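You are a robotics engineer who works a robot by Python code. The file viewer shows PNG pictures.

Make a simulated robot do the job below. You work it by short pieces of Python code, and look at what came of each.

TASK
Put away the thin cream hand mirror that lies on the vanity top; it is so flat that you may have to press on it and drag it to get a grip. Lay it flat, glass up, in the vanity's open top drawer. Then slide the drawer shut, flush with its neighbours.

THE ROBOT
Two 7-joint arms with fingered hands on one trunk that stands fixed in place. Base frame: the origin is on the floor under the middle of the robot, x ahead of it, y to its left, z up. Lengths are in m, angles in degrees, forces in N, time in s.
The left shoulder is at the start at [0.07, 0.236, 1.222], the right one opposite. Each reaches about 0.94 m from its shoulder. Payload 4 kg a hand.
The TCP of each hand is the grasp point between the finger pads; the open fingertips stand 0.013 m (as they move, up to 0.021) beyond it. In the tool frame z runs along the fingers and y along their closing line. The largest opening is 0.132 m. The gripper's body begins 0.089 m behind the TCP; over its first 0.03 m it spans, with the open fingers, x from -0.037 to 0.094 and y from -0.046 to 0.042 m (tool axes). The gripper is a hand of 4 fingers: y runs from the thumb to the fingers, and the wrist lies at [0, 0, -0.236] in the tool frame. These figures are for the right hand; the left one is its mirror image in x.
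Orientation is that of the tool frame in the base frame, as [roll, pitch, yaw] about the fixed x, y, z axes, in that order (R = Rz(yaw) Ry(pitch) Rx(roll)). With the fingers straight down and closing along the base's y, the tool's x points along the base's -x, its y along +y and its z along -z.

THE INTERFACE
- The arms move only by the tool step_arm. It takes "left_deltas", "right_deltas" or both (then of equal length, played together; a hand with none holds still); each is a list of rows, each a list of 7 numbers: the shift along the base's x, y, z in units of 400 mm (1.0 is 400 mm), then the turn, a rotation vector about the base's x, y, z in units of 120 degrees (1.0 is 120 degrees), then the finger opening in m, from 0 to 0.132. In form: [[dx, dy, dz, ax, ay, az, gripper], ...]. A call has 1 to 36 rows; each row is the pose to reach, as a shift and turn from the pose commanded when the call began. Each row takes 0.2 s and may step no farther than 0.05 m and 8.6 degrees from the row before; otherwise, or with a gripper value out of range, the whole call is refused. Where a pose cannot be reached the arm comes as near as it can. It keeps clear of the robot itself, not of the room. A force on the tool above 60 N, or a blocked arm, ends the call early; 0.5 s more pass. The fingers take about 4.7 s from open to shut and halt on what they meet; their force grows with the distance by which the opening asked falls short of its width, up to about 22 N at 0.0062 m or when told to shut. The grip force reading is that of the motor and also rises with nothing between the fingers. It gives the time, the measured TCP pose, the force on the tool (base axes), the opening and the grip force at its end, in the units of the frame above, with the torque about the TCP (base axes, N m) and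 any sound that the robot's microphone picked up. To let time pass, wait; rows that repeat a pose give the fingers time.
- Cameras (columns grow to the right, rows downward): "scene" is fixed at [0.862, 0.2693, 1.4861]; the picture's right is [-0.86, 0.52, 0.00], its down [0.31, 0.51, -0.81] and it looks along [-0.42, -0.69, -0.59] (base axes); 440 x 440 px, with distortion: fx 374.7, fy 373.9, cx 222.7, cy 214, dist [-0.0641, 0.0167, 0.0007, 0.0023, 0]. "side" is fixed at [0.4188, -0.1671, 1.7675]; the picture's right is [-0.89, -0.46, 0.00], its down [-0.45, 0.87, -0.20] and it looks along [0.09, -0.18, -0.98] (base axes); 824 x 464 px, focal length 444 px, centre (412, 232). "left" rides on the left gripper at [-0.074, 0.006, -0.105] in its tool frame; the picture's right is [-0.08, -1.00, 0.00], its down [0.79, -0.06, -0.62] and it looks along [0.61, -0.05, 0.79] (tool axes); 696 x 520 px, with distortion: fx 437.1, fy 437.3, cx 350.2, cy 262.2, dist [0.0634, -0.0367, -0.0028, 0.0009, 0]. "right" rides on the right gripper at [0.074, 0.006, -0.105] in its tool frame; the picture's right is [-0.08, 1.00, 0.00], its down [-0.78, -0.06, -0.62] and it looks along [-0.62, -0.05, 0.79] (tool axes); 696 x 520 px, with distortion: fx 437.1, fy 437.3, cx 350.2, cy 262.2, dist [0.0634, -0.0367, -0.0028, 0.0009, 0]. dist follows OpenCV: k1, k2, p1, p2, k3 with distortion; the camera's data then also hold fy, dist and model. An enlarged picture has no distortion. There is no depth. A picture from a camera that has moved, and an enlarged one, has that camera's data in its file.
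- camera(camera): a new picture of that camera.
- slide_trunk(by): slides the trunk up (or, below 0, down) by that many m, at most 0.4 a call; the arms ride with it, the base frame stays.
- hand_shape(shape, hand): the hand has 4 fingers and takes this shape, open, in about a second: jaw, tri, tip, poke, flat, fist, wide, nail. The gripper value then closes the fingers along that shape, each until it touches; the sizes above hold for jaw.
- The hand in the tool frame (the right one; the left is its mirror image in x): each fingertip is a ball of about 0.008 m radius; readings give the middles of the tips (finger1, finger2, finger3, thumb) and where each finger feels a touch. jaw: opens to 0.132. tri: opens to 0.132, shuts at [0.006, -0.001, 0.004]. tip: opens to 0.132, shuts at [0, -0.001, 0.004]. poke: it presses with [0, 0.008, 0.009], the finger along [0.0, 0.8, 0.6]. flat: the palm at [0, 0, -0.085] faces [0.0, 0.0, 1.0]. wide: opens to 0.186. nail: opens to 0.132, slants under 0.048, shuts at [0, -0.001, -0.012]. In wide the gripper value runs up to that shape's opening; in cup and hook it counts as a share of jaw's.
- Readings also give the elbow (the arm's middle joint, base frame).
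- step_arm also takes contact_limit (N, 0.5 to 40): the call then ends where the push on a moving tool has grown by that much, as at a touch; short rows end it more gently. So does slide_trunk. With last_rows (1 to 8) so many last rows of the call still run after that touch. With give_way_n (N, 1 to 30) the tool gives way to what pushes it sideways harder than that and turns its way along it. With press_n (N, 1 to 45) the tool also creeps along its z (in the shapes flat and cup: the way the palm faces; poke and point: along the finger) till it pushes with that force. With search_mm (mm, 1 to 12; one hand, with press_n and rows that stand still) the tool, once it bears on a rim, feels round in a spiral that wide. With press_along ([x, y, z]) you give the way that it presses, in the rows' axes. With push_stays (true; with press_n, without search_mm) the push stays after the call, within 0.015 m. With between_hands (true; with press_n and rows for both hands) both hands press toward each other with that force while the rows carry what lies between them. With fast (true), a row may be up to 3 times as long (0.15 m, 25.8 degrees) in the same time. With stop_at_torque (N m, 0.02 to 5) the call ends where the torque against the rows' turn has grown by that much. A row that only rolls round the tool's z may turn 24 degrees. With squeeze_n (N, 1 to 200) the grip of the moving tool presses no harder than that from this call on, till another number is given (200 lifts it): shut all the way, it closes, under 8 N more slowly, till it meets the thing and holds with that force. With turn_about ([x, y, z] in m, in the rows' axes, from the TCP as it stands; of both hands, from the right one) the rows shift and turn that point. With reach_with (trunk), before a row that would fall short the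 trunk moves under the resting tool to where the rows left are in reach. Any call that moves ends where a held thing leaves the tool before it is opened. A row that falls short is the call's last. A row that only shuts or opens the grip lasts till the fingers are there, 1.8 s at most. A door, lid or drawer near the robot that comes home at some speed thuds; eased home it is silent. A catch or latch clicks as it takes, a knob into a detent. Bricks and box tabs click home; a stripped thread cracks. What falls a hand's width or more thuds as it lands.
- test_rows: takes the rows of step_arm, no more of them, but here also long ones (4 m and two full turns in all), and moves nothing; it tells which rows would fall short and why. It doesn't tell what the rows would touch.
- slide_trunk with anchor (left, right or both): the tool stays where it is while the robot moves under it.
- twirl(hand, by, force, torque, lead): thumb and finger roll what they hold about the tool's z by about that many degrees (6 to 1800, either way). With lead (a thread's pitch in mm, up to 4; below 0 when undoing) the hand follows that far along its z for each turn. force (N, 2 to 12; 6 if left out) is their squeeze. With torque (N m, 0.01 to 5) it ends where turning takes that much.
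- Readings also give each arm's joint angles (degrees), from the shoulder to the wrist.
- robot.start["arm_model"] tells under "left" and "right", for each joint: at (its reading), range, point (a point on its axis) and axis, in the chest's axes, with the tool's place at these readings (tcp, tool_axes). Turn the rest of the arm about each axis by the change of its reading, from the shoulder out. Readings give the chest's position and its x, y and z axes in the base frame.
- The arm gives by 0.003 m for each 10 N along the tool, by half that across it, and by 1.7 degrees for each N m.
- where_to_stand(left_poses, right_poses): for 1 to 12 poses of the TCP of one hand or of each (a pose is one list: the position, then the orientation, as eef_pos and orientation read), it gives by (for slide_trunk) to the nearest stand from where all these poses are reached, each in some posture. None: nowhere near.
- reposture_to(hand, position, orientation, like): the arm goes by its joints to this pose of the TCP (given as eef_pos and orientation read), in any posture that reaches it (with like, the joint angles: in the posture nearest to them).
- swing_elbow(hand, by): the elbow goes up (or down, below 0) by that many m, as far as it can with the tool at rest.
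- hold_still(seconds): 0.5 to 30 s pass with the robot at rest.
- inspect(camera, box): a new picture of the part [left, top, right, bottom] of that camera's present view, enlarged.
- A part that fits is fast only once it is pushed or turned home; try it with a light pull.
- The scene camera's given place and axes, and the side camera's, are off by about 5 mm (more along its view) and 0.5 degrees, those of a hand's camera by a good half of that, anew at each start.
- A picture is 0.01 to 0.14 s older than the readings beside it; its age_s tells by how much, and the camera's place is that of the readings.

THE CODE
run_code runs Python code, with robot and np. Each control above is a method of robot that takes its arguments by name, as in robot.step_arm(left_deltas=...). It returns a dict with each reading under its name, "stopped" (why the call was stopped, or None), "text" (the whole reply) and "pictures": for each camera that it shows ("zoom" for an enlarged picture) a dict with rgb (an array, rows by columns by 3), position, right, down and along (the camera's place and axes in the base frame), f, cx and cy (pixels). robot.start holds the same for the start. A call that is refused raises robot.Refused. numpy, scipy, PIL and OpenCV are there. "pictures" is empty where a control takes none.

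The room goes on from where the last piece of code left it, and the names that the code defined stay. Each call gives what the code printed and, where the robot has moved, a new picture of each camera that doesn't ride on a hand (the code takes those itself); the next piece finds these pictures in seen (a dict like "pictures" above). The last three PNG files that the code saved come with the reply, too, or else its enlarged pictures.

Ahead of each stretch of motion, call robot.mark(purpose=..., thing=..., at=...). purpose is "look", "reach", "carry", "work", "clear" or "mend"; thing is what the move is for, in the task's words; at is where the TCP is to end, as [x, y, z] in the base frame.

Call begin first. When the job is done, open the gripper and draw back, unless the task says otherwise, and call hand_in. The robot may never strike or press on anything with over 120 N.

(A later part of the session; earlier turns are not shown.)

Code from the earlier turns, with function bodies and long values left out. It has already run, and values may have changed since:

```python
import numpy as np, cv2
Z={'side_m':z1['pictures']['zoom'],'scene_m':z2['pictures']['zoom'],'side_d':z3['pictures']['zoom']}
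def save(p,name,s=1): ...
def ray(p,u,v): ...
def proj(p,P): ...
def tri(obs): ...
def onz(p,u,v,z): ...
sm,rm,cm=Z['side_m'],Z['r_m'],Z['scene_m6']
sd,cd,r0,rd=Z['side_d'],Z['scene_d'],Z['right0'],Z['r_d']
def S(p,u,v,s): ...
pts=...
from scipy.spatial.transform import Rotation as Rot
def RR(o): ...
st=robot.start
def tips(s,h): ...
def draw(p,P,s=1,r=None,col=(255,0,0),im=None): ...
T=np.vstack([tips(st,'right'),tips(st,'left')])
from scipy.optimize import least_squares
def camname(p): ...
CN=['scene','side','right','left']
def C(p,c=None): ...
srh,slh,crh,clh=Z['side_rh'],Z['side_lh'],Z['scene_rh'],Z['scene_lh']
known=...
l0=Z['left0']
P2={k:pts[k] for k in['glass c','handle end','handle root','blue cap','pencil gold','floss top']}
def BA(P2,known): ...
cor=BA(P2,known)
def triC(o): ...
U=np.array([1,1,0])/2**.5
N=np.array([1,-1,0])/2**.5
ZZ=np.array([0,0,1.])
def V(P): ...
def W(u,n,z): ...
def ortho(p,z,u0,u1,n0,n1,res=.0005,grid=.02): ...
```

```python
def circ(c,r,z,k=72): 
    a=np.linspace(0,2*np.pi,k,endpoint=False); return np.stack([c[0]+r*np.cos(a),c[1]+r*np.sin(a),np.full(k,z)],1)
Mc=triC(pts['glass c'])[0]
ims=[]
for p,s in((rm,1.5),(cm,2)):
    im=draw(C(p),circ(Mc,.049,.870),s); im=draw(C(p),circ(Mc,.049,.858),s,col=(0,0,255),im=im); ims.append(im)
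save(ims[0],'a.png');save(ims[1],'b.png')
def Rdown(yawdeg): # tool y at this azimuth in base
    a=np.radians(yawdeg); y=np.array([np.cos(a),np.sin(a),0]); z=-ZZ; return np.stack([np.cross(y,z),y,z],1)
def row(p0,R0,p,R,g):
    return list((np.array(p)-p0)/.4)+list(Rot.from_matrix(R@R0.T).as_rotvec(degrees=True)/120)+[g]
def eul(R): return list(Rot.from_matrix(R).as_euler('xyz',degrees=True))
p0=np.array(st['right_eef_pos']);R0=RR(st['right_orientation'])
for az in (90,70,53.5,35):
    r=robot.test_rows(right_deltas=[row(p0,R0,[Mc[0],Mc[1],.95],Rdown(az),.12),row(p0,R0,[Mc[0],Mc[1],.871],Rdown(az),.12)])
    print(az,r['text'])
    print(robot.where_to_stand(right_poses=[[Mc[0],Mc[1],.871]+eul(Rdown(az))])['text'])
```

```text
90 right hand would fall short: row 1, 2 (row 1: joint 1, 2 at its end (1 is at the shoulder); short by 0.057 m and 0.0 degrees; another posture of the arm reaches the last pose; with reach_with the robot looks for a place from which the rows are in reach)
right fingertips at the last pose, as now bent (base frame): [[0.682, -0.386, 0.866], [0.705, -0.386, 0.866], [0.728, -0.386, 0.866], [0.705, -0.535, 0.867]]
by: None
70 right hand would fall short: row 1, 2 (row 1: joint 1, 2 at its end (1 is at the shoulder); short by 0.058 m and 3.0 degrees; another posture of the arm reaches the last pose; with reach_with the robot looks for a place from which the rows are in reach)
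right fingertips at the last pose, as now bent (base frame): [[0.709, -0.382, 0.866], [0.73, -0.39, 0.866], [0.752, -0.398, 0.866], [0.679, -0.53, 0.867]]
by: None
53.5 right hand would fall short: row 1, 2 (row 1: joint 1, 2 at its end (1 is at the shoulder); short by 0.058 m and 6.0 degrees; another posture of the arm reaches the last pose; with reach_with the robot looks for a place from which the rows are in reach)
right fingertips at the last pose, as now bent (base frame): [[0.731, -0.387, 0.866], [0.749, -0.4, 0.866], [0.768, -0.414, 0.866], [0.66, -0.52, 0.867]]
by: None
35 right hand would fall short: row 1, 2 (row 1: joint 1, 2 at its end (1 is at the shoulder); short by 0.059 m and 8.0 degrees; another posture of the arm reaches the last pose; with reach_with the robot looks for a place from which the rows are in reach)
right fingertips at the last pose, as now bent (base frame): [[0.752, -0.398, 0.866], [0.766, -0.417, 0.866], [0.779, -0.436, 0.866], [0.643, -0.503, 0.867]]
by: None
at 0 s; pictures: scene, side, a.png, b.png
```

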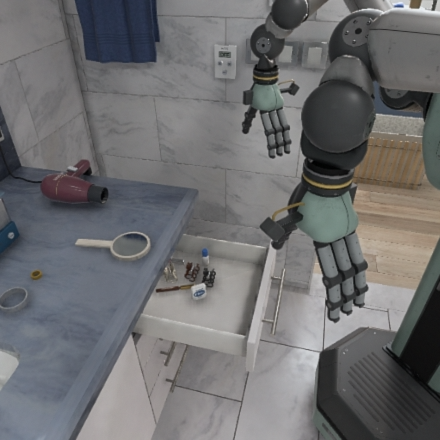

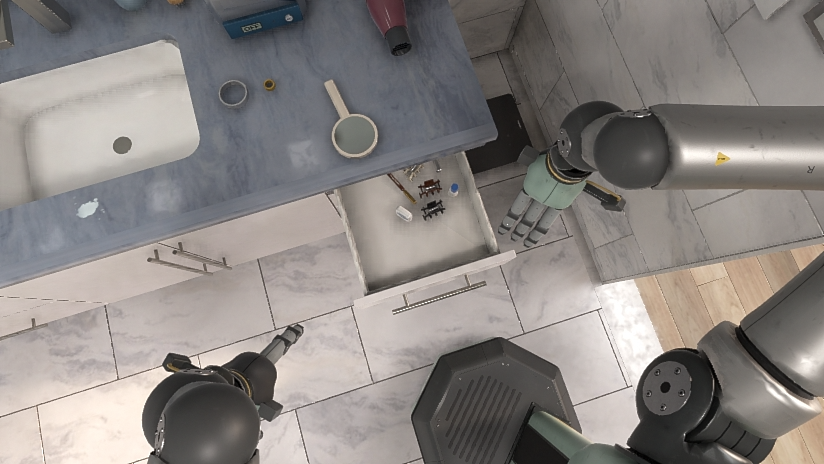

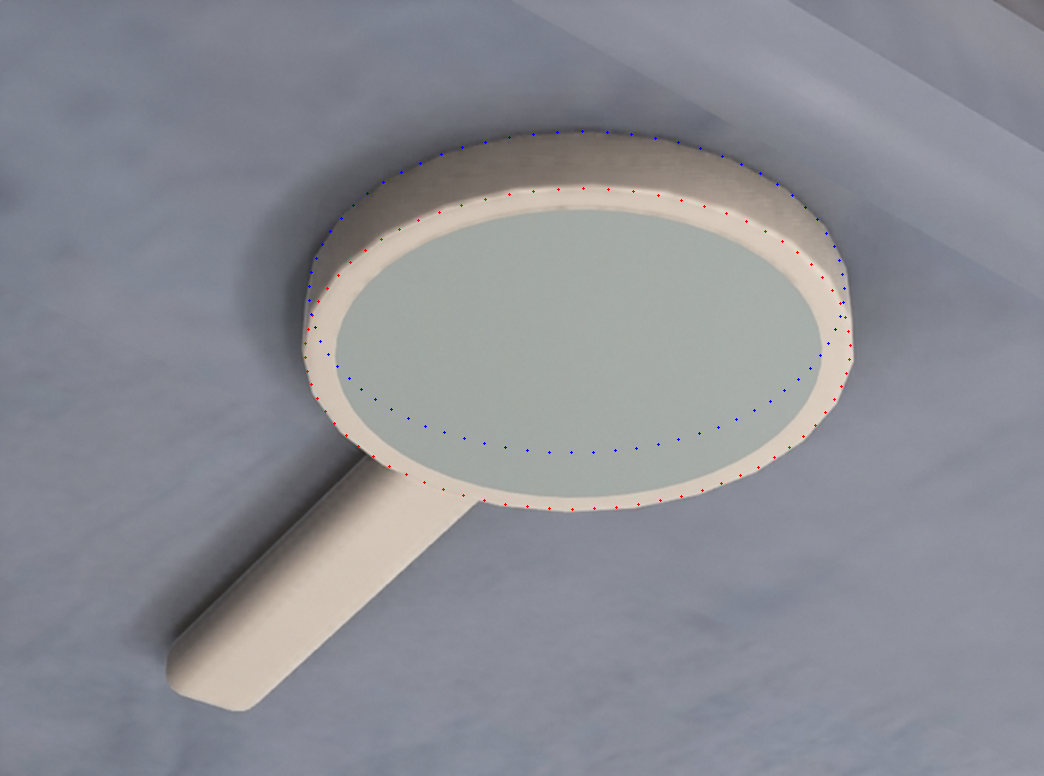

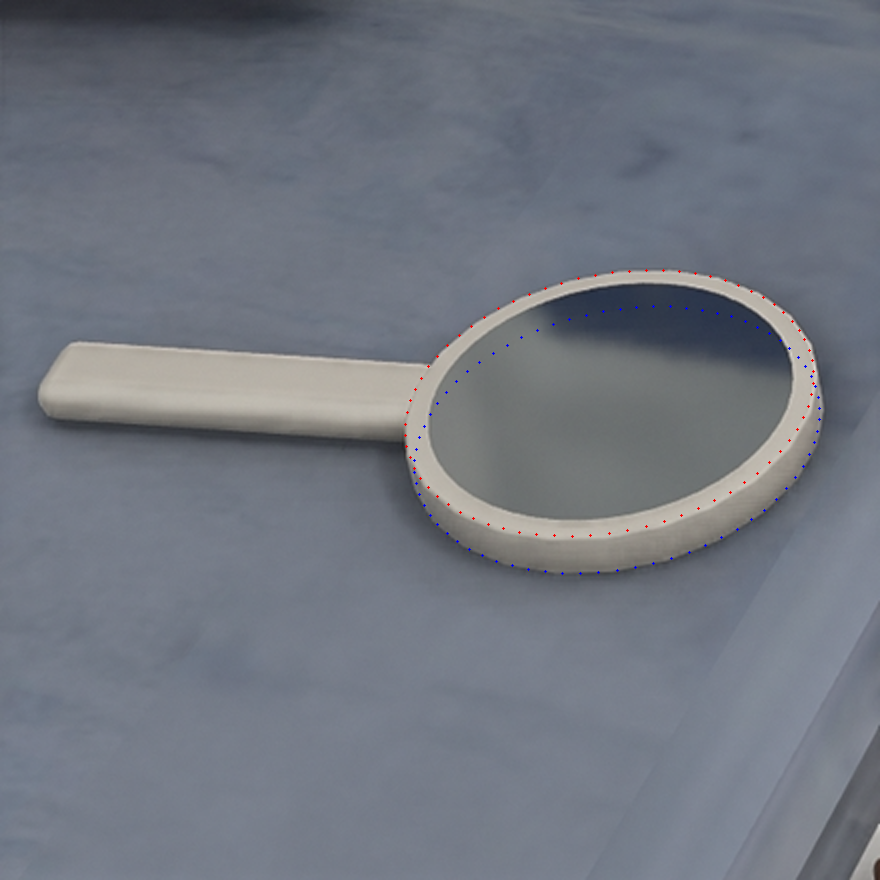

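```python
AM=st['arm_model']
def FK(q,h='right',chest=None,full=False):
    m=AM[h]; chest=np.array(st['chest position']) if chest is None else np.array(chest)
    R=np.eye(3);t=np.zeros(3);P=[]
    for i in range(7):
        a=np.array(m['axis'][i]);a/=np.linalg.norm(a);p=np.array(m['point'][i])
        P.append(R@p+t+chest)
        Ri=Rot.from_rotvec(a*np.radians(q[i]-m['at'][i])).as_matrix()
        t=t+R@(p-Ri@p);R=R@Ri
    pos=R@np.array(m['tcp'])+t+chest; Rt=R@np.array(m['tool_axes']).T
    return (pos,Rt,np.array(P)) if full else (pos,Rt)
def IK(p,R,q0,h='right',chest=None,w=1e-4,qref=None):
    lo,hi=np.array(AM[h]['range']).T
    qref=np.array(q0) if qref is None else np.array(qref)
    def f(q):
        a,B=FK(q,h,chest); return np.concatenate([(a-p)*10,Rot.from_matrix(B@R.T).as_rotvec()*2,w*(q-qref)])
    s=least_squares(f,np.clip(q0,lo+.01,hi-.01),bounds=(lo,hi),x_scale=30)
    a,B=FK(s.x,h,chest)
    return s.x,np.linalg.norm(a-p),np.degrees(Rot.from_matrix(B@R.T).magnitude())
q0=np.array(st['right_joint angles'])
for e in (2,10,20,30,40,50,60):
    q=q0.copy();q[3]=e; P=FK(q,full=True)[2]; print(e,np.linalg.norm(P[5]-P[1]))
rng=np.random.default_rng(0);lo,hi=np.array(AM['right']['range']).T
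np.set_printoptions(precision=3,suppress=True,linewidth=160)
for dz in (0,-.1):
  ch=np.array(st['chest position'])+[0,0,dz]
  for i in range(8):
    q,e,a=IK(np.array([Mc[0],Mc[1],.871]),Rdown(53.5),q0 if i==0 else rng.uniform(lo,hi),chest=ch,w=2e-5)
    print(dz,q.round(0),round(e,4),round(a,2),FK(q,chest=ch,full=True)[2][3])
print(robot.where_to_stand(right_poses=[[Mc[0],Mc[1],.871]+eul(Rdown(53))]))
print(robot.where_to_stand(right_poses=[[.52,-.31,.653]+eul(Rdown(53))]))
```

```text
2 0.6615782005958
10 0.6635551076333144
20 0.6615504252341853
30 0.6545893670891668
40 0.6427274526571903
50 0.6260595486750785
60 0.6047195644709483
0 [-66. 147.  18.  65. -31.  35.  80.] 0.0305 9.95 [ 0.353 -0.415  1.317]
0 [  91.   20. -147.   20.  -61.   51.   52.] 0.0052 2.41 [ 0.403 -0.338  1.205]
0 [ 81.   9. 147.   2. -84. 115.  33.] 0.1041 16.44 [ 0.403 -0.303  1.143]
0 [  80.   14.   11.    2.   47.  -78. -116.] 0.0 0.0 [ 0.405 -0.327  1.193]
0 [-66. 147.  18.  65. -31.  35.  80.] 0.0305 9.95 [ 0.353 -0.415  1.317]
0 [ 81.   9. 147.   2. -84. 115.  33.] 0.1041 16.44 [ 0.403 -0.303  1.143]
0 [  80.   28. -147.    2.   84.  113. -172.] 0.1018 14.74 [ 0.375 -0.383  1.143]
0 [  80.   28. -147.    2.   84.  113. -172.] 0.1018 14.74 [ 0.375 -0.383  1.143]
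-0.1 [-66. 147.  35.  52. -59.  38.  60.] 0.0168 7.59 [ 0.356 -0.409  1.222]
-0.1 [ 102.   21. -147.   24.  -72.   51.   44.] 0.0069 3.31 [ 0.399 -0.342  1.167]
-0.1 [  70.   18.   -7.   35.   41. -110. -108.] 0.0 0.0 [ 0.392 -0.34   1.037]
-0.1 [  88.   14.    1.    2.   56.  -90. -124.] 0.0 0.0 [ 0.408 -0.319  1.141]
-0.1 [ 102.   21. -147.   24.  -72.   51.   44.] 0.0069 3.31 [ 0.399 -0.342  1.167]
-0.1 [  87.   28. -147.    2.   84.  115. -172.] 0.0624 10.48 [ 0.382 -0.385  1.082]
-0.1 [-66. 147.  35.  52. -59.  38.  60.] 0.0168 7.59 [ 0.356 -0.409  1.222]
-0.1 [105.  17. 147.  30.  61.  58. 160.] 0.0044 2.1 [ 0.393 -0.355  1.18 ]
{'stopped': None, 'text': 'by: None', 'by': None, 'pictures': {}}
{'stopped': None, 'text': 'by: 0.0', 'by': 0.0, 'pictures': {}}
at 0 s; pictures: scene, side
```

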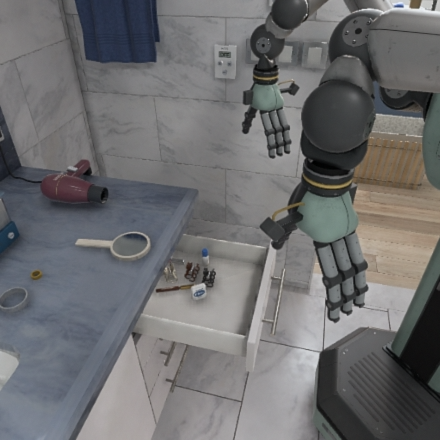

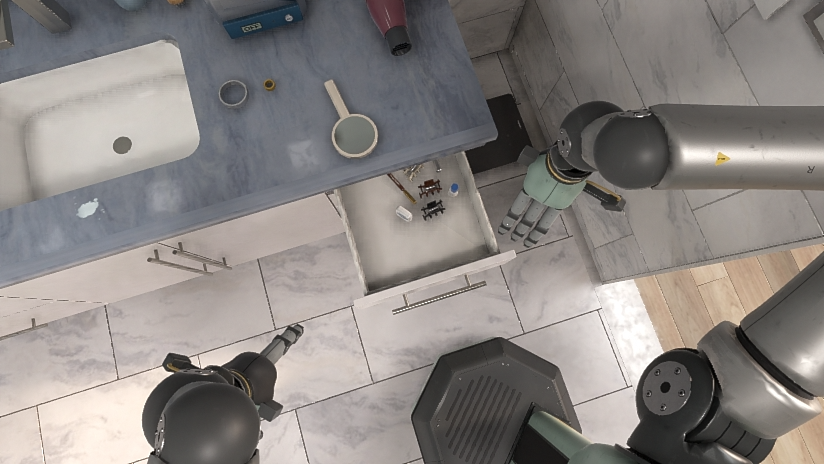

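```python
from scipy.optimize import minimize
# fast FK
def mkFK(h):
    m=AM[h];A=[np.array(a)/np.linalg.norm(a) for a in m['axis']];Pp=[np.array(p) for p in m['point']]
    K=[np.array([[0,-a[2],a[1]],[a[2],0,-a[0]],[-a[1],a[0],0]]) for a in A];K2=[k@k for k in K];at=np.array(m['at']);tc=np.array(m['tcp']);TA=np.array(m['tool_axes']).T;I=np.eye(3)
    def f(q):
        d=np.radians(q-at);s=np.sin(d);c=1-np.cos(d);R=I;t=np.zeros(3);P=[];X=[]
        for i in range(7):
            P.append(R@Pp[i]+t);X.append(R@A[i]);Ri=I+s[i]*K[i]+c[i]*K2[i];t=t+R@(Pp[i]-Ri@Pp[i]);R=R@Ri
        return R@tc+t,R@TA,np.array(P),np.array(X)
    return f
fk={h:mkFK(h) for h in('left','right')}
def FK(q,h='right',chest=None,full=False):
    chest=np.array(st['chest position']) if chest is None else np.array(chest)
    p,R,P,X=fk[h](np.array(q,float))
    return (p+chest,R,P+chest) if full else (p+chest,R)
p,R,P,X=fk['right'](np.zeros(7));print(p,R,P,X,sep='\n')
sh=np.array([.07,-.236,0]);dr=np.array([Mc[0],Mc[1],0])-sh;D=np.linalg.norm(dr);dr/=D;print(D)
def maxreach(qs,dz,marg=4):
    ch=np.array(st['chest position'])+[0,0,dz]
    def con(x):
        a,B=FK(x[:7]*50,chest=ch); return np.concatenate([(a-(sh+dr*x[7]+ZZ*.871))*5,B[:2,2]])
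    s=minimize(lambda x:-x[7]*5,np.append(np.array(qs)/50,.6),constraints={'type':'eq','fun':con},bounds=[((l+marg)/50,(h-marg)/50) for l,h in zip(lo,hi)]+[(0,1)],method='SLSQP')
    return s.x[7],s.x[:7]*50,np.abs(con(s.x)).max(),FK(s.x[:7]*50,chest=ch,full=True)[2][3]
for qs in ([-60,140,18,65,-31,35,80],[91,20,-140,20,-61,51,52],[70,18,-7,35,41,-110,-108],[105,17,140,30,61,58,160]):
    for dz in(.2,.1,0,-.1,-.2,-.3):
        r,q,e,el=maxreach(qs,dz);print(dz,round(r,3),q.round(0),round(e,4),el)
    print()
```

```text
[ 0.07  -0.235 -0.943]
[[ 0.     1.     0.001]
 [ 1.    -0.    -0.001]
 [-0.001  0.001 -1.   ]]
[[ 0.068 -0.161 -0.001]
 [ 0.068 -0.234 -0.001]
 [ 0.069 -0.235 -0.105]
 [ 0.1   -0.235 -0.348]
 [ 0.069 -0.235 -0.628]
 [ 0.069 -0.235 -0.707]
 [ 0.069 -0.235 -0.762]]
[[ 0.    -1.     0.001]
 [-1.    -0.    -0.001]
 [ 0.001 -0.001 -1.   ]
 [-0.    -1.     0.001]
 [-1.    -0.    -0.001]
 [-0.    -1.     0.001]
 [ 0.001 -0.001 -1.   ]]
0.674762763660031
0.2 0.364 [-62. 138.   0. 123. -13.  -8. -93.] 0.3395 [ 0.311 -0.468  1.516]
0.1 0.421 [-62. 143.  11. 106. -27.   8.  80.] 0.0 [ 0.333 -0.439  1.428]
0 0.553 [-62. 143.  24.  80. -45.  29.  80.] 0.0 [ 0.335 -0.433  1.332]
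-0.1 0.59 [-62. 143.  40.  65. -69.  33.  80.] 0.0 [ 0.337 -0.428  1.238]
-0.2 0.564 [-50. 143.  39.  69. -80.  37.  80.] 0.0 [ 0.308 -0.428  1.19 ]
-0.3 0.466 [-25. 143.  28.  91. -80.  47.  80.] 0.0 [ 0.214 -0.432  1.172]

0.2 0.613 [  70.   18. -143.   14.  -43.   45.   52.] 0.0 [ 0.378 -0.325  1.285]
0.1 0.642 [  81.   20. -143.   18.  -55.   47.   52.] 0.0 [ 0.396 -0.333  1.247]
0 0.652 [  92.   21. -143.   21.  -67.   48.   52.] 0.0 [ 0.402 -0.34   1.209]
-0.1 0.645 [ 102.   21. -143.   25.  -79.   49.   52.] 0.0 [ 0.398 -0.344  1.17 ]
-0.2 0.59 [ 126.   32. -143.   58.  -80.   42.   52.] 0.0 [ 0.331 -0.403  1.181]
-0.3 0.576 [ 146.   40. -143.   85.  -80.   36.   53.] 0.2503 [ 0.246 -0.444  1.14 ]

0.2 0.635 [  57.   17.   11.   10.   -0.  -69. -108.] 0.0 [ 0.365 -0.339  1.268]
0.1 0.675 [  66.   18.    8.   10.   -0.  -77. -108.] 0.0 [ 0.383 -0.346  1.217]
0 0.699 [  75.   19.    5.   10.   -0.  -86. -108.] 0.0 [ 0.394 -0.35   1.166]
-0.1 0.708 [  83.   19.    2.   10.   -0.  -94. -108.] 0.0 [ 0.399 -0.351  1.115]
-0.2 0.704 [  92.   20.   -1.   10.   -0. -102. -108.] 0.0 [ 0.397 -0.35   1.064]
-0.3 0.684 [ 100.   19.   -3.   10.   -0. -110. -108.] 0.0 [ 0.388 -0.347  1.014]

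0.2 0.603 [ 71.  16. 143.  18.  52.  35. 160.] 0.0 [ 0.373 -0.351  1.295]
0.1 0.637 [ 82.  17. 143.  21.  58.  42. 160.] 0.0 [ 0.39  -0.356  1.255]
0 0.654 [ 93.  17. 143.  25.  63.  49. 160.] 0.0 [ 0.397 -0.356  1.217]
-0.1 0.653 [105.  17. 143.  30.  69.  56. 160.] 0.0 [ 0.393 -0.353  1.182]
-0.2 0.634 [117.  15. 143.  37.  74.  63. 160.] 0.0 [ 0.376 -0.345  1.15 ]
-0.3 0.591 [131.  13. 143.  46.  80.  70. 160.] 0.0 [ 0.34  -0.33   1.122]
at 0 s; pictures: none, as the robot has not moved
```

```python
for d in (.60,.63,.65,.66,.675,.69):
    P=sh+dr*d+ZZ*.871
    print(d,[robot.where_to_stand(right_poses=[list(P)+eul(Rdown(az))])['by'] for az in (53,90,233)], robot.test_rows(right_deltas=[row(p0,R0,P,Rdown(53),.12)])['text'].split('\n')[0][30:230])
s0=C(st['pictures']['side']);c0=C(st['pictures']['scene'])
print('wall base',[V(onz(s0,u,v,0)) for u,v in((600,281),(575,207),(509,52))], V(onz(C(srh),*S(srh,1003,690,1.5)[1:],0)),V(onz(C(srh),*S(srh,940,690,1.5)[1:],0)))
for dz in (0,-.08):
  ch=np.array(st['chest position'])+[0,0,dz]
  for z in (.871,.95):
    for j3 in (0,-30,-50):
        q,e,a=IK(np.array([Mc[0],Mc[1],z]),Rdown(53.5),[65,19,j3,35,0,-100,-100],chest=ch,w=np.array([1e-6,1e-6,1e-3,1e-6,1e-4,1e-6,1e-6]))
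        print(dz,z,q.round(0),round(e,4),round(a,2),FK(q,chest=ch,full=True)[2][3])
```

```text
0.6 [-0.1, -0.1, -0.1] ow 1 (row 1: joint 1, 2 at its end (1 is at the shoulder); short by 0.008 m and 1.0 degrees; another posture of the arm reaches the last pose; with reach_with the robot looks for a place from which th
0.63 [-0.1, -0.1, -0.1] ow 1 (row 1: joint 1, 2 at its end (1 is at the shoulder); short by 0.034 m and 3.0 degrees; another posture of the arm reaches the last pose; with reach_with the robot looks for a place from which th
0.65 [-0.1, -0.1, -0.1] ow 1 (row 1: joint 1, 2 at its end (1 is at the shoulder); short by 0.052 m and 5.0 degrees; another posture of the arm reaches the last pose; with reach_with the robot looks for a place from which th
0.66 [-0.1, -0.1, -0.1] ow 1 (row 1: joint 1, 2 at its end (1 is at the shoulder); short by 0.06 m and 5.0 degrees; another posture of the arm reaches the last pose; with reach_with the robot looks for a place from which the
0.675 [None, None, None] ow 1 (row 1: joint 1, 2 at its end (1 is at the shoulder); short by 0.073 m and 6.0 degrees; another posture of the arm reaches the last pose; with reach_with the robot looks for a place from which th
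0.69 [None, None, None] ow 1 (row 1: joint 1, 2 at its end (1 is at the shoulder); short by 0.087 m and 7.0 degrees; another posture of the arm reaches the last pose; with reach_with the robot looks for a place from which th
wall base [array([-0.593,  0.338,  0.   ]), array([-0.611,  0.651,  0.   ]), array([-0.593,  1.4  ,  0.   ])] [-0.598  0.387  0.   ] [-0.556  0.4    0.   ]
0 0.871 [  63.   15.    3.   32.   33.  -97. -102.] 0.0 0.0 [ 0.382 -0.328  1.099]
0 0.871 [  64.   15.    3.   29.   38.  -96. -106.] 0.0001 0.03 [ 0.386 -0.326  1.107]
0 0.871 [  65.   15.    3.   29.   38.  -96. -106.] 0.0001 0.05 [ 0.386 -0.326  1.107]
0 0.95 [  64.   18.    1.   42.   23. -109.  -92.] 0.0 0.0 [ 0.381 -0.342  1.107]
0 0.95 [  72.   17.   -7.   28.   50. -105. -116.] 0.0001 0.02 [ 0.397 -0.33   1.147]
0 0.95 [  72.   17.   -7.   28.   50. -105. -116.] 0.0002 0.05 [ 0.397 -0.33   1.148]
-0.08 0.871 [  64.   18.    1.   42.   23. -109.  -92.] 0.0 0.0 [ 0.381 -0.342  1.027]
-0.08 0.871 [  72.   17.   -7.   28.   50. -106. -116.] 0.0001 0.02 [ 0.397 -0.33   1.068]
-0.08 0.871 [  72.   17.   -7.   28.   50. -106. -116.] 0.0002 0.05 [ 0.397 -0.33   1.068]
-0.08 0.95 [  71.   19.    5.   43.    4. -115.  -76.] 0.0028 0.14 [ 0.39  -0.348  1.064]
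-0.08 0.95 [  80.   18.  -15.   24.   53. -113. -119.] 0.0001 0.02 [ 0.404 -0.334  1.117]
-0.08 0.95 [  80.   18.  -16.   24.   53. -113. -119.] 0.0002 0.05 [ 0.404 -0.333  1.118]
at 0 s; pictures: scene, side
```

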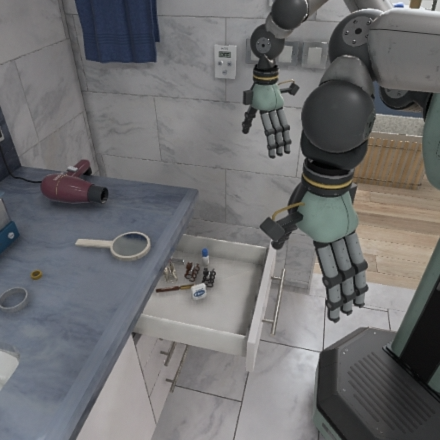

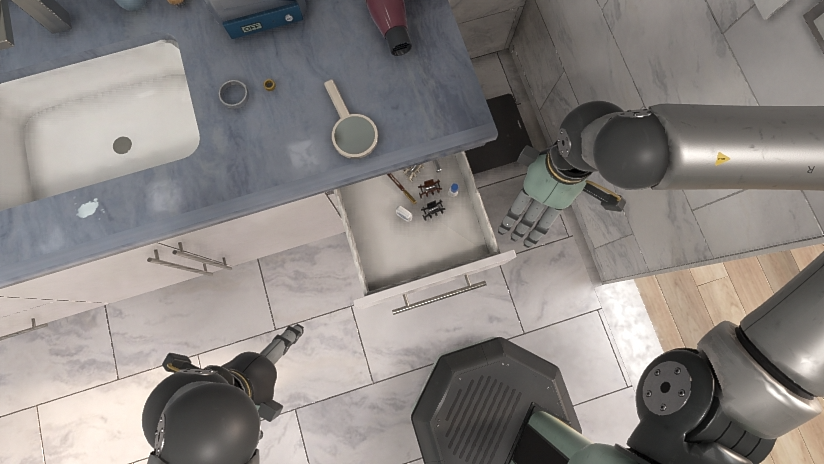

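```python
AZ=50.
Ph=np.array([Mc[0],Mc[1],.95])-dr*.005
qh,e,a=IK(Ph,Rdown(AZ),[64,18,0,42,10,-108,-95],w=np.array([1e-6,1e-6,1e-4,1e-6,1e-4,1e-6,1e-6]));print(qh,e,a)
for t in np.linspace(0,1,11):
    p,R,P=FK(q0+(qh-q0)*t,full=True); l=Ph-p0; s=np.clip((p-p0)@l/(l@l),0,1)
    print(round(t,1),'tcp',p,'V',V(p),'z',R[:,2],'elb',V(P[3]),'wr',V(P[5]),'off',round(np.linalg.norm(p-p0-s*l),3))
q=qh
for P_,az in((np.array([Mc[0],Mc[1],.871]),AZ),(W(.17,.80,.91),AZ),(W(.15,.58,.91),AZ+8),(W(.15,.58,.78),AZ+8),(W(.15,.58,.653),AZ+8)):
    q,e,a=IK(P_,Rdown(az),q);print(V(P_),q.round(0),round(e,4),round(a,2),FK(q,full=True)[2][3])
```

```text
[  61.42    17.745    4.834   47.082   11.857 -110.396  -79.072] 3.345045285788486e-08 4.4390403733211515e-05
0.0 tcp [ 0.328 -0.439  1.069] V [-0.078  0.542  1.069] z [ 0.001 -0.001 -1.   ] elb [-0.325  0.391  1.441] wr [-0.078  0.542  1.306] off 0.002
0.1 tcp [ 0.46  -0.45   1.108] V [0.007 0.643 1.108] z [ 0.428  0.061 -0.902] elb [-0.35   0.417  1.385] wr [-0.074  0.582  1.321] off 0.077
0.2 tcp [ 0.566 -0.48   1.183] V [0.061 0.74  1.183] z [ 0.76   0.059 -0.647] elb [-0.36   0.443  1.326] wr [-0.076  0.622  1.336] off 0.183
0.3 tcp [ 0.633 -0.539  1.265] V [0.066 0.829 1.265] z [ 0.94  -0.05  -0.338] elb [-0.353  0.468  1.267] wr [-0.082  0.663  1.345] off 0.293
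0.4 tcp [ 0.664 -0.621  1.32 ] V [0.03  0.909 1.32 ] z [ 0.961 -0.257 -0.102] elb [-0.329  0.492  1.212] wr [-0.088  0.705  1.344] off 0.381
0.5 tcp [ 0.671 -0.706  1.324] V [-0.025  0.974  1.324] z [ 0.867 -0.498 -0.031] elb [-0.291  0.512  1.164] wr [-0.087  0.746  1.331] off 0.43
0.6 tcp [ 0.671 -0.767  1.273] V [-0.067  1.017  1.273] z [ 0.717 -0.681 -0.15 ] elb [-0.24   0.527  1.126] wr [-0.073  0.783  1.308] off 0.433
0.7 tcp [ 0.678 -0.777  1.181] V [-0.07   1.029  1.181] z [ 0.557 -0.725 -0.405] elb [-0.18   0.535  1.099] wr [-0.042  0.815  1.277] off 0.386
0.8 tcp [ 0.691 -0.724  1.078] V [-0.023  1.001  1.078] z [ 0.398 -0.597 -0.697] elb [-0.114  0.536  1.085] wr [0.01  0.835 1.243] off 0.293
0.9 tcp [ 0.703 -0.612  0.994] V [0.065 0.93  0.994] z [ 0.22  -0.328 -0.919] elb [-0.045  0.527  1.083] wr [0.083 0.838 1.211] off 0.159
1.0 tcp [ 0.702 -0.459  0.95 ] V [0.172 0.82  0.95 ] z [-0. -0. -1.] elb [0.023 0.508 1.093] wr [0.172 0.82  1.186] off 0.0
[0.174 0.825 0.871] [  59.   16.    8.   39.   11. -100.  -79.] 0.0 0.0 [ 0.371 -0.337  1.078]
[0.17 0.8  0.91] [  54.   16.    6.   54.   13. -110.  -79.] 0.0 0.0 [ 0.358 -0.335  1.053]
[0.15 0.58 0.91] [  12.    2.    9.  119.   -0. -115.  -67.] 0.0342 16.45 [ 0.174 -0.251  0.89 ]
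[0.15 0.58 0.78] [  14.    2.    9.  101.   -0. -115.  -67.] 0.0001 0.06 [ 0.182 -0.252  0.893]
[0.15  0.58  0.653] [ 10.   1.   9.  85.  -0. -96. -67.] 0.0 0.0 [ 0.16  -0.249  0.886]
at 0 s; pictures: none, as the robot has not moved
```

```python
def dev(qa,qb,k=13):
    pa=FK(qa)[0];pb=FK(qb)[0];l=pb-pa;o=[];ti=[];zs=[]
    for t in np.linspace(0,1,k):
        p,R=FK(qa+(qb-qa)*t);s=np.clip((p-pa)@l/(l@l),0,1);o.append(np.linalg.norm(p-pa-s*l));ti.append(np.degrees(np.arccos(-R[2,2])));zs.append(p[2])
    return np.array([max(o),max(ti),min(zs)-min(pa[2],pb[2])])
def lean(R,deg,d=dr): return Rot.from_rotvec(np.cross(d,ZZ)*np.radians(deg)).as_matrix()@R
print(lean(Rdown(50),20)[:,2])
for d,z,ln in((.45,1.03,10),(.52,1.0,10),(.6,.97,0),(.6,.97,15),(.64,.95,0),(.64,.95,10),(.66,.94,10)):
    for j6 in (-20,-45,-60,-75):
        q,e,a=IK(sh+dr*d+ZZ*z,lean(Rdown(58),ln),[50,50,-60,70,-50,j6,-40],w=np.array([1e-7]*5+[1e-3,1e-7]))
        print(d,z,ln,q.round(0),round(e,4),round(a,1),dev(q0,q),dev(q,qh))
```

```text
[ 0.323 -0.114 -0.94 ]
code13:5: RuntimeWarning: invalid value encountered in arccos
  p,R=FK(qa+(qb-qa)*t);s=np.clip((p-pa)@l/(l@l),0,1);o.append(np.linalg.norm(p-pa-s*l));ti.append(np.degrees(np.arccos(-R[2,2])));zs.append(p[2])
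0.45 1.03 10 [ 133.   63. -124.  114.  -84.   10.   78.] 0.0 0.0 [ 0.085    nan -0.057] [ 0.52 89.86  0.  ]
0.45 1.03 10 [ 133.   63. -124.  114.  -84.   10.   78.] 0.0001 0.1 [ 0.085    nan -0.057] [ 0.52  89.864  0.   ]
0.45 1.03 10 [ 133.   63. -124.  114.  -84.   10.   78.] 0.0001 0.1 [ 0.085    nan -0.057] [ 0.52  89.866  0.   ]
0.45 1.03 10 [  14.    5.   19.  133.   -0. -115.  -78.] 0.0459 23.3 [ 0.266    nan -0.   ] [ 0.03  33.325 -0.003]
0.52 1.0 10 [ 116.   59. -112.   96.  -84.    5.   67.] 0.0 0.0 [ 0.079    nan -0.051] [ 0.435 79.825  0.   ]
0.52 1.0 10 [ 116.   59. -112.   96.  -84.    5.   67.] 0.0001 0.1 [ 0.079    nan -0.051] [ 0.435 79.827  0.   ]
0.52 1.0 10 [ 116.   59. -111.   96.  -84.    5.   67.] 0.0001 0.1 [ 0.079    nan -0.051] [ 0.435 79.828  0.   ]
0.52 1.0 10 [ 116.   59. -111.   96.  -84.    5.   67.] 0.0001 0.1 [ 0.079    nan -0.051] [ 0.435 79.829  0.   ]
0.6 0.97 0 [ 107.   39. -118.   54.  -84.   21.   45.] 0.0001 0.1 [ 0.129    nan -0.092] [0.335   nan 0.   ]
0.6 0.97 0 [ 107.   39. -118.   54.  -84.   21.   45.] 0.0002 0.1 [ 0.129    nan -0.092] [ 0.335 64.289  0.   ]
0.6 0.97 0 [ 107.   39. -118.   54.  -84.   21.   45.] 0.0002 0.2 [ 0.129    nan -0.092] [ 0.335 64.297  0.   ]
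0.6 0.97 0 [  84.   26.   25.    2.  -84. -113.    0.] 0.0174 5.7 [ 0.44     nan -0.005] [ 0.028 10.638 -0.001]
0.6 0.97 15 [ 97.  55. -91.  78. -84.  -7.  55.] 0.0 0.0 [ 0.079    nan -0.04 ] [ 0.323 67.202  0.   ]
0.6 0.97 15 [ 97.  55. -91.  78. -84.  -7.  55.] 0.0001 0.0 [ 0.079    nan -0.04 ] [ 0.323 67.195  0.   ]
0.6 0.97 15 [ 97.  55. -91.  78. -84.  -7.  55.] 0.0001 0.1 [ 0.079    nan -0.04 ] [ 0.323 67.191  0.   ]
0.6 0.97 15 [ 97.  55. -91.  78. -84.  -7.  55.] 0.0001 0.1 [ 0.079    nan -0.04 ] [ 0.323 67.187  0.   ]
0.64 0.95 0 [  99.   25. -126.   25.  -84.   32.   31.] 0.0007 0.4 [ 0.19     nan -0.142] [ 0.27  54.69  -0.022]
0.64 0.95 0 [ 100.   26. -124.   26.  -84.   31.   31.] 0.0009 0.5 [ 0.186    nan -0.139] [ 0.27  54.86  -0.019]
0.64 0.95 0 [ 100.   26. -124.   27.  -84.   30.   32.] 0.001 0.6 [ 0.183    nan -0.137] [ 0.27  54.946 -0.017]
0.64 0.95 0 [ 87.  27.  -8.   2. -84. -80.  -0.] 0.0001 0.0 [ 0.343    nan -0.001] [ 0.044    nan -0.001]
0.64 0.95 10 [ 95.  44. -93.  54. -84.  -2.  42.] 0.0 0.0 [ 0.094    nan -0.055] [ 0.269 58.439  0.   ]
0.64 0.95 10 [ 95.  44. -93.  54. -84.  -2.  42.] 0.0001 0.1 [ 0.094    nan -0.055] [ 0.268 58.438  0.   ]
0.64 0.95 10 [ 95.  44. -93.  54. -84.  -3.  42.] 0.0001 0.1 [ 0.094    nan -0.055] [ 0.268 58.438  0.   ]
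0.64 0.95 10 [ 95.  44. -93.  54. -84.  -3.  42.] 0.0001 0.1 [ 0.094    nan -0.055] [ 0.268 58.438  0.   ]
0.66 0.94 10 [ 92.  39. -88.  42. -84.  -5.  35.] 0.0 0.0 [ 0.102    nan -0.058] [ 0.232 52.741  0.   ]
0.66 0.94 10 [ 92.  39. -88.  42. -84.  -5.  35.] 0.0001 0.1 [ 0.102    nan -0.057] [ 0.232 52.74   0.   ]
0.66 0.94 10 [ 92.  39. -88.  42. -84.  -5.  35.] 0.0001 0.1 [ 0.102    nan -0.057] [ 0.232 52.74   0.   ]
0.66 0.94 10 [  49.   15.   13.   68.   -0. -109.  -78.] 0.0001 0.0 [0.379   nan 0.   ] [ 0.005 10.012  0.   ]
at 0 s; pictures: none, as the robot has not moved
```

```python
def dev(qa,qb,k=15):
    pa=FK(qa)[0];pb=FK(qb)[0];l=pb-pa;o=[];ti=[];zs=[]
    for t in np.linspace(0,1,k):
        p,R=FK(qa+(qb-qa)*t);s=np.clip((p-pa)@l/(l@l),0,1);o.append(np.linalg.norm(p-pa-s*l));ti.append(np.degrees(np.arccos(min(1,-R[2,2]))));zs.append(p[2])
    return np.array([max(o),max(ti),min(zs)-min(pa[2],pb[2])])
def swivel(q):
    P=FK(q,full=True)[2];w=P[4]-P[1];w/=np.linalg.norm(w);e=P[3]-P[1];e-=w*(e@w);d=-ZZ+w*w[2];d/=np.linalg.norm(d);o=np.cross(w,ZZ);o/=np.linalg.norm(o)
    return np.degrees(np.arctan2(e@o,e@d))
print(swivel(q0),swivel(qh))
def IKs(p,R,sw,qs,chest=None):
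    def f(q):
        a,B=FK(q,chest=chest); return np.concatenate([(a-p)*10,Rot.from_matrix(B@R.T).as_rotvec()*2,[(swivel(q)-sw)*.003]])
    s=least_squares(f,np.clip(qs,lo+.01,hi-.01),bounds=(lo,hi),x_scale=30);return s.x,s.cost
for d,z,ln in((.6,.98,30),(.6,.98,45),(.66,.96,20),(.66,.96,30),(.66,.96,45),(.68,.94,20),(.68,.94,30)):
    for sw in (90,70,50,30):
        q,c=IKs(sh+dr*d+ZZ*z,lean(Rdown(58),ln),sw,[50,50,-40,80,-50,-50,0])
        print(d,z,ln,round(swivel(q)),q.round(0),round(c,5),dev(q0,q),dev(q,qh))
```

```text
118.84485212216013 4.130330196027421
0.6 0.98 30 90 [ 97.  64. -94.  97. -74. -20.  62.] 0.0 [ 0.075 30.    -0.035] [ 0.361 75.539  0.   ]
0.6 0.98 30 75 [ 75.  62. -63.  95. -84. -28.  58.] 0.00011 [ 0.078 30.036 -0.016] [ 0.277 65.615  0.   ]
0.6 0.98 30 74 [ 74.  62. -61.  95. -84. -28.  57.] 0.00274 [ 0.077 30.185 -0.015] [ 0.274 65.328  0.   ]
0.6 0.98 30 74 [ 73.  62. -60.  95. -84. -29.  57.] 0.00886 [ 0.077 30.34  -0.013] [ 0.271 65.034  0.   ]
0.6 0.98 45 90 [ 88.  71. -89. 110. -61. -38.  61.] 0.0 [ 0.075 45.    -0.025] [ 0.343 78.489 -0.   ]
0.6 0.98 45 70 [ 50.  65. -40. 108. -74. -46.  53.] 0.0 [ 0.062 45.    -0.002] [ 0.223 64.367  0.   ]
0.6 0.98 45 52 [ 36.  54. -16. 107. -84. -54.  46.] 3e-05 [ 0.051 45.045  0.   ] [ 0.16  56.014  0.   ]
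0.6 0.98 45 50 [ 34.  53. -13. 107. -84. -55.  44.] 0.00204 [ 0.048 45.434  0.   ] [ 0.152 55.179  0.   ]
0.66 0.96 20 90 [ 95.  50. -92.  66. -76.  -9.  47.] 0.0 [ 0.087 24.323 -0.047] [ 0.292 63.726  0.   ]
0.66 0.96 20 74 [ 83.  49. -70.  63. -84. -21.  42.] 9e-05 [ 0.096 23.894 -0.025] [ 0.235 55.508  0.   ]
0.66 0.96 20 74 [ 83.  49. -69.  63. -84. -22.  41.] 0.00263 [ 0.096 24.021 -0.024] [ 0.233 55.295  0.   ]
0.66 0.96 20 73 [ 82.  49. -68.  63. -84. -22.  41.] 0.00865 [ 0.097 24.156 -0.022] [ 0.231 55.073  0.   ]
0.66 0.96 30 90 [ 92.  57. -91.  81. -68. -19.  52.] 0.0 [ 0.079 30.    -0.035] [ 0.309 69.614  0.   ]
0.66 0.96 30 70 [ 72.  55. -58.  78. -79. -32.  44.] 0.0 [ 0.088 30.    -0.009] [ 0.225 57.783  0.   ]
0.66 0.96 30 59 [ 63.  51. -42.  76. -84. -40.  40.] 0.00036 [ 0.095 30.115 -0.002] [ 0.185 51.635  0.   ]
0.66 0.96 30 58 [ 62.  51. -40.  77. -84. -40.  39.] 0.00362 [ 0.095 30.377 -0.001] [ 0.181 51.178  0.   ]
0.66 0.96 45 90 [ 83.  66. -86.  96. -54. -35.  50.] 0.0 [ 0.073 45.    -0.02 ] [ 0.3   73.984  0.   ]
0.66 0.96 45 70 [ 54.  61. -45.  94. -62. -44.  39.] 0.0 [ 0.066 45.     0.   ] [ 0.206 61.285  0.   ]
0.66 0.96 45 50 [ 39.  50. -18.  93. -69. -55.  27.] 0.0 [ 0.064 45.292  0.   ] [ 0.144 51.948  0.   ]
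0.66 0.96 45 30 [ 33.  37.   1.  93. -72. -66.  12.] 0.0 [ 0.084 50.145  0.   ] [ 0.093 46.     0.   ]
0.68 0.94 20 90 [ 92.  47. -91.  58. -74.  -9.  42.] 0.0 [ 0.09  25.44  -0.046] [ 0.267 60.375  0.   ]
0.68 0.94 20 70 [ 80.  45. -64.  54. -82. -25.  34.] 0.0 [ 0.107 26.121 -0.018] [ 0.2  50.33  0.  ]
0.68 0.94 20 63 [ 76.  44. -55.  53. -84. -31.  32.] 0.00077 [ 0.117 27.456 -0.01 ] [ 0.177 46.677  0.   ]
0.68 0.94 20 61 [ 75.  44. -53.  53. -84. -33.  31.] 0.00472 [ 0.119 27.874 -0.008] [ 0.173 46.101  0.   ]
0.68 0.94 30 90 [ 89.  55. -89.  75. -65. -19.  48.] 0.0 [ 0.08  30.    -0.031] [ 0.287 66.854  0.   ]
0.68 0.94 30 70 [ 71.  52. -58.  72. -74. -32.  38.] 0.0 [ 0.092 30.    -0.006] [ 0.209 55.451  0.   ]
0.68 0.94 30 50 [ 59.  46. -32.  69. -82. -47.  30.] 0.0 [ 0.111 33.489  0.   ] [ 0.145 45.273  0.   ]
0.68 0.94 30 39 [ 54.  41. -19.  68. -84. -55.  25.] 0.00049 [ 0.125 36.841  0.   ] [ 0.116 40.327  0.   ]
at 0 s; pictures: none, as the robot has not moved
```

```python
Ph=np.array([Mc[0],Mc[1],.915])
qh,c=IKs(Ph,Rdown(AZ),8,[64,18,0,42,10,-108,-95]);print(qh,c)
for d,z,ln in((.62,.98,35),(.62,.98,42),(.65,.97,35),(.65,.97,42)):
    for sw in (30,20,12):
        q,c=IKs(sh+dr*d+ZZ*z,lean(Rdown(56),ln),sw,[33,37,1,93,-60,-66,12])
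        print(d,z,ln,round(swivel(q)),q.round(0),round(c,5),dev(q0,q),dev(q,qh))
```

```text
[  64.365   16.738   -0.801   36.131   34.873 -103.927  -98.927] 5.959432023517126e-20
0.62 0.98 35 30 [  35.   27.  -12.   96.   74. -107. -121.] 0.0 [  0.361 105.108  -0.   ] [ 0.038 35.     0.   ]
0.62 0.98 35 20 [  32.   21.   -3.  100.   54. -103. -109.] 0.0 [  0.337 101.497   0.   ] [ 0.021 35.     0.   ]
0.62 0.98 35 12 [  30.   17.    5.  102.   33. -101.  -97.] 0.0 [ 0.314 97.058 -0.   ] [ 0.012 35.    -0.   ]
0.62 0.98 42 51 [ 42.  53. -19. 100. -84. -52.  45.] 0.00227 [ 0.061 42.4   -0.   ] [ 0.186 54.716  0.   ]
0.62 0.98 42 50 [ 41.  52. -18. 100. -84. -52.  44.] 0.0046 [ 0.06 42.59  0.  ] [ 0.183 54.319  0.   ]
0.62 0.98 42 12 [  27.   15.    4.  105.   47.  -94. -108.] 0.0 [  0.326 102.601   0.   ] [ 0.014 42.    -0.   ]
0.65 0.97 35 23 [  41.   22.  -10.   85.   84. -102. -136.] 0.00021 [  0.409 110.322   0.   ] [ 0.025 34.916  0.   ]
0.65 0.97 35 20 [  40.   20.   -6.   87.   76. -100. -131.] 0.0 [  0.399 108.817   0.   ] [ 0.022 35.     0.   ]
0.65 0.97 35 12 [  35.   16.    3.   93.   48.  -97. -110.] 0.0 [  0.355 102.277  -0.   ] [ 0.016 35.     0.   ]
0.65 0.97 42 33 [ 38.  40.  -4.  91. -84. -63.  28.] 7e-05 [ 0.079 44.003  0.   ] [ 0.122 45.821  0.   ]
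0.65 0.97 42 29 [ 37.  37.   0.  91. -84. -65.  25.] 0.00063 [ 0.083 45.506  0.   ] [ 0.11  44.767  0.   ]
0.65 0.97 42 3 [ 36.  20.  21.  91. -84. -82.   4.] 0.00066 [ 0.132 55.582  0.   ] [ 0.053 42.541  0.   ]
at 0 s; pictures: none, as the robot has not moved
```

```python
def IK5(p,R,j5,qs,chest=None):
    def f(q):
        a,B=FK(q,chest=chest); return np.concatenate([(a-p)*10,Rot.from_matrix(B@R.T).as_rotvec()*2,[(q[4]-j5)*.003]])
    s=least_squares(f,np.clip(qs,lo+.01,hi-.01),bounds=(lo,hi),x_scale=30);return s.x,s.cost
for j5 in(-30,0,-10):
    qg,c=IK5(np.array([Mc[0],Mc[1],.868]),Rdown(AZ),j5,[64,18,0,42,10,-108,-95]);print('g',qg,c)
    qh,c=IK5(Ph,Rdown(AZ),j5,[64,18,0,42,10,-108,-95]);print('h',qh,c)
for d,z,ln in((.64,.96,42),(.64,.96,47),(.66,.96,38),(.66,.96,43),(.67,.95,38)):
    for j5 in (-70,-60,-45):
        q,c=IK5(sh+dr*d+ZZ*z,lean(Rdown(56),ln),j5,[33,37,1,93,-60,-66,12])
        print(d,z,ln,round(swivel(q)),q.round(0),round(c,5),dev(q0,q),dev(q,qh))
```

```text
g [ 61.323  19.189  14.381  33.39  -30.    -97.463 -43.749] 4.14924223594891e-28
h [  63.006   18.169   16.991   38.262  -30.    -104.463  -44.46 ] 6.345572491345275e-28
g [ 58.268  16.787  10.145  39.742   0.    -99.602 -69.545] 7.929763554089044e-19
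h [  60.256   17.117    9.565   43.637    0.    -105.427  -69.545] 1.5359183397228342e-22
g [ 58.527  17.28   12.201  39.105 -10.    -99.423 -61.12 ] 8.416904475746451e-24
h [  60.549   17.199   12.479   43.082  -10.    -105.352  -61.331] 4.8132654084111027e-29
0.64 0.96 42 -6 [ 33.  12.  28.  96. -70. -87. -17.] 0.0 [ 0.173 65.135  0.   ] [ 0.023 42.     0.   ]
0.64 0.96 42 -6 [ 31.  10.  28.  98. -60. -88. -26.] 0.0 [ 0.188 69.239 -0.   ] [ 0.02 42.    0.  ]
0.64 0.96 42 -5 [ 29.   9.  26. 100. -45. -88. -40.] 0.0 [ 0.209 74.768 -0.   ] [ 0.017 42.    -0.001]
0.64 0.96 47 18 [ 27.  27.  13.  99. -70. -73.   3.] 0.0 [ 0.098 56.254  0.   ] [ 0.06 47.    0.  ]
0.64 0.96 47 7 [ 26.  19.  20. 101. -60. -78. -15.] 0.0 [ 0.138 64.187  0.   ] [ 0.033 47.    -0.002]
0.64 0.96 47 3 [ 24.  14.  22. 103. -45. -81. -33.] 0.0 [ 0.176 71.954  0.   ] [ 0.02  47.    -0.004]
0.66 0.96 38 -8 [ 38.  13.  27.  88. -70. -90. -18.] 0.0 [ 0.196 64.826 -0.   ] [ 0.024 38.     0.   ]
0.66 0.96 38 -8 [ 37.  12.  27.  90. -60. -90. -27.] 0.0 [ 0.209 68.87   0.   ] [ 0.022 38.     0.   ]
0.66 0.96 38 -6 [ 34.  10.  25.  93. -45. -91. -40.] 0.0 [ 0.227 74.327 -0.   ] [ 0.02 38.    0.  ]
0.66 0.96 43 6 [ 33.  21.  19.  92. -70. -80.  -7.] 0.0 [ 0.142 59.597  0.   ] [ 0.04 43.    0.  ]
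0.66 0.96 43 2 [ 32.  17.  22.  94. -60. -82. -20.] 0.0 [ 0.167 65.733  0.   ] [ 0.029 43.    -0.   ]
0.66 0.96 43 -1 [ 30.  13.  23.  96. -45. -84. -36.] 0.0 [ 0.197 72.777  0.   ] [ 0.022 43.    -0.001]
0.67 0.95 38 0 [ 38.  18.  21.  85. -70. -85. -12.] 0.0 [ 0.18  61.077  0.   ] [ 0.029 38.     0.   ]
0.67 0.95 38 -2 [ 36.  15.  23.  87. -60. -86. -23.] 0.0 [ 0.199 66.225  0.   ] [ 0.023 38.     0.   ]
0.67 0.95 38 -3 [ 34.  13.  23.  90. -45. -88. -38.] 0.0 [ 0.223 72.603  0.   ] [ 0.02  38.    -0.001]
at 0 s; pictures: none, as the robot has not moved
```

```python
Pw=sh+dr*.64+ZZ*.965;Rw=lean(Rdown(56),47)
qw,c=IK5(Pw,Rw,-60,[26,19,20,101,-60,-78,-15]);print(qw,c,dev(q0,qw))
for t in np.linspace(0,1,6):
    p,R,P=FK(q0+(qw-q0)*t,full=True);print(V(p),V(P[3]),V(p+R@[.094,0,-.1]))
robot.mark(purpose='reach',thing='hand mirror',at=[float(Mc[0]),float(Mc[1]),.871])
try:
    s=robot.reposture_to(hand='right',position=[float(x) for x in Pw],orientation=[float(x) for x in eul(Rw)],like=[float(x) for x in qw]);print(s['text'])
except robot.Refused as e: print('refused',e)
```

```text
[ 26.358  17.233  21.578 101.157 -60.    -79.834 -17.454] 1.1148374617343988e-19 [ 0.143 65.326 -0.   ]
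[-0.078  0.542  1.069] [-0.325  0.391  1.441] [-0.145  0.475  1.169]
[0.032 0.632 1.073] [-0.351  0.452  1.328] [-0.075  0.561  1.119]
[0.109 0.713 1.109] [-0.333  0.488  1.204] [-0.002  0.632  1.1  ]
[0.133 0.783 1.123] [-0.274  0.496  1.088] [0.047 0.684 1.082]
[0.135 0.821 1.072] [-0.183  0.472  0.996] [0.08  0.701 1.036]
[0.159 0.794 0.965] [-0.075  0.418  0.942] [0.122 0.662 0.967]
time: 5.5
left_eef_pos: [0.5592, -0.0009, 1.0931]
left_orientation: [179.9, -0.2, 179.9]
left_force: [-0.1, -0.1, 0.8]
left_torque: [-0.02, -0.02, 0.02]
left_gripper_width: 0.1318
left_gripper_force: 0.0
left_shape: jaw
left_fingertips: [[-0.0229, 0.0741, 0.0046], [-0.0001, 0.0741, 0.005], [0.0227, 0.074, 0.0049], [-0.0004, -0.0759, 0.0038]]
left_joint angles: [122.6, 2.8, -108.9, 73.9, -83.8, 35.9, -112.4]
left_elbow: [0.3701, 0.2229, 1.402]
right_eef_pos: [0.6737, -0.4488, 0.9669]
right_orientation: [165.0, 45.2, 139.9]
right_force: [-0.3, -0.3, 0.0]
right_torque: [0.02, -0.02, 0.01]
right_gripper_width: 0.132
right_gripper_force: 0.0
right_shape: jaw
right_fingertips: [[0.0227, 0.074, 0.0052], [0.0012, 0.074, 0.0051], [-0.0229, 0.0746, 0.0056], [-0.0008, -0.0751, 0.0037]]
right_joint angles: [26.3, 17.0, 21.7, 101.7, -60.4, -80.1, -17.4]
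right_elbow: [0.2418, -0.3482, 0.9406]
trunk travel left (down, up): [-0.702, 0.238]
chest position: [0.0016, -0.0005, 1.224]
chest axes: [[1.0, 0.0, -0.0018], [0.0, 1.0, 0.0006], [0.0018, -0.0006, 1.0]]
at 5 s; pictures: scene, side
```

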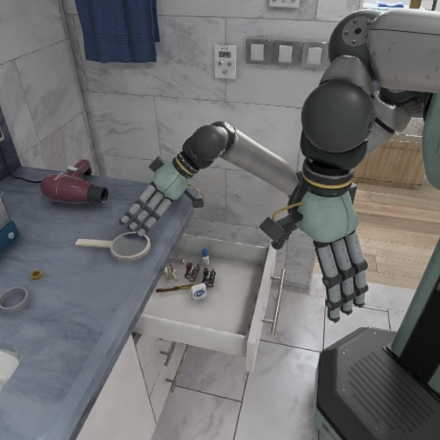

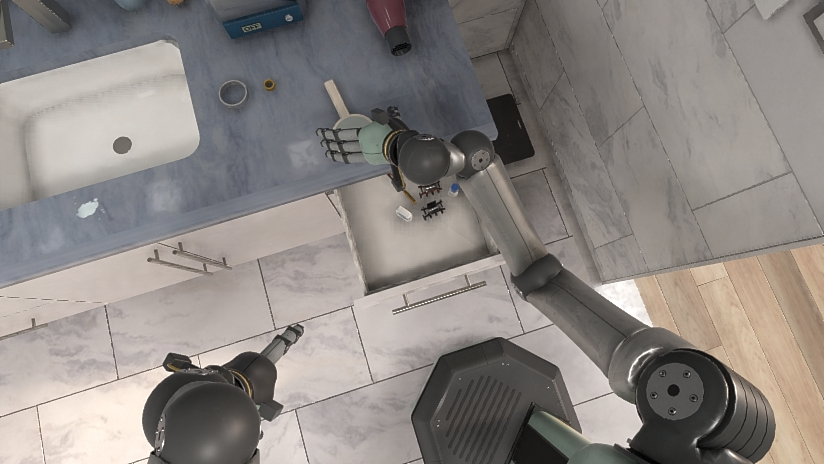

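```python
from scipy.spatial.transform import Slerp
Z['r1']=robot.camera(camera='right')['pictures']['right']
save(draw(C(Z['r1']),circ(Mc,.049,.870),1.5),'a.png')
pc,Rc=np.array(s['right_eef_pos']),RR(s['right_orientation'])
print(pc-Pw,Rot.from_matrix(Rc@Rw.T).as_rotvec(degrees=True))
def seg(pa,Ra,pb,Rb,k,ease=False):
    sl=Slerp([0,1],Rot.from_matrix([Ra,Rb]));ts=np.arange(1,k+1)/k
    if ease: ts=.5*ts+.5*(1-np.cos(np.pi*ts))/2
    return [(pa+(pb-pa)*t,sl(min(t,1)).as_matrix()) for t in ts]
Pg=np.array([Mc[0],Mc[1],.867]);Ph=np.array([Mc[0],Mc[1],.897])
way=seg(pc,Rc,Ph,Rdown(AZ),8,True)+[(Pg,Rdown(AZ)),(Pg+ZZ*.03,Rdown(AZ)),(W(.16,.70,.90),lean(Rdown(54),12,N)),(W(.15,.58,.885),lean(Rdown(58),20,N)),(W(.15,.57,.80),lean(Rdown(58),10,N)),(W(.15,.58,.72),Rdown(58)),(W(.15,.58,.65),Rdown(58))]
print(robot.test_rows(right_deltas=[row(pc,Rc,p,R,.12) for p,R in way])['text'])
```

```text
[0.    0.    0.002] [-0.149 -0.062  0.121]
right hand would fall short: row 11, 12, 13 (row 11: joint 6 at its end (1 is at the shoulder); short by 0.027 m and 2.0 degrees; another posture of the arm reaches the last pose; with reach_with the robot looks for a place from which the rows are in reach)
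right fingertips at the last pose, as now bent (base frame): [[0.536, -0.229, 0.643], [0.555, -0.241, 0.643], [0.575, -0.254, 0.643], [0.476, -0.368, 0.644]]
at 5 s; pictures: scene, side, a.png
```

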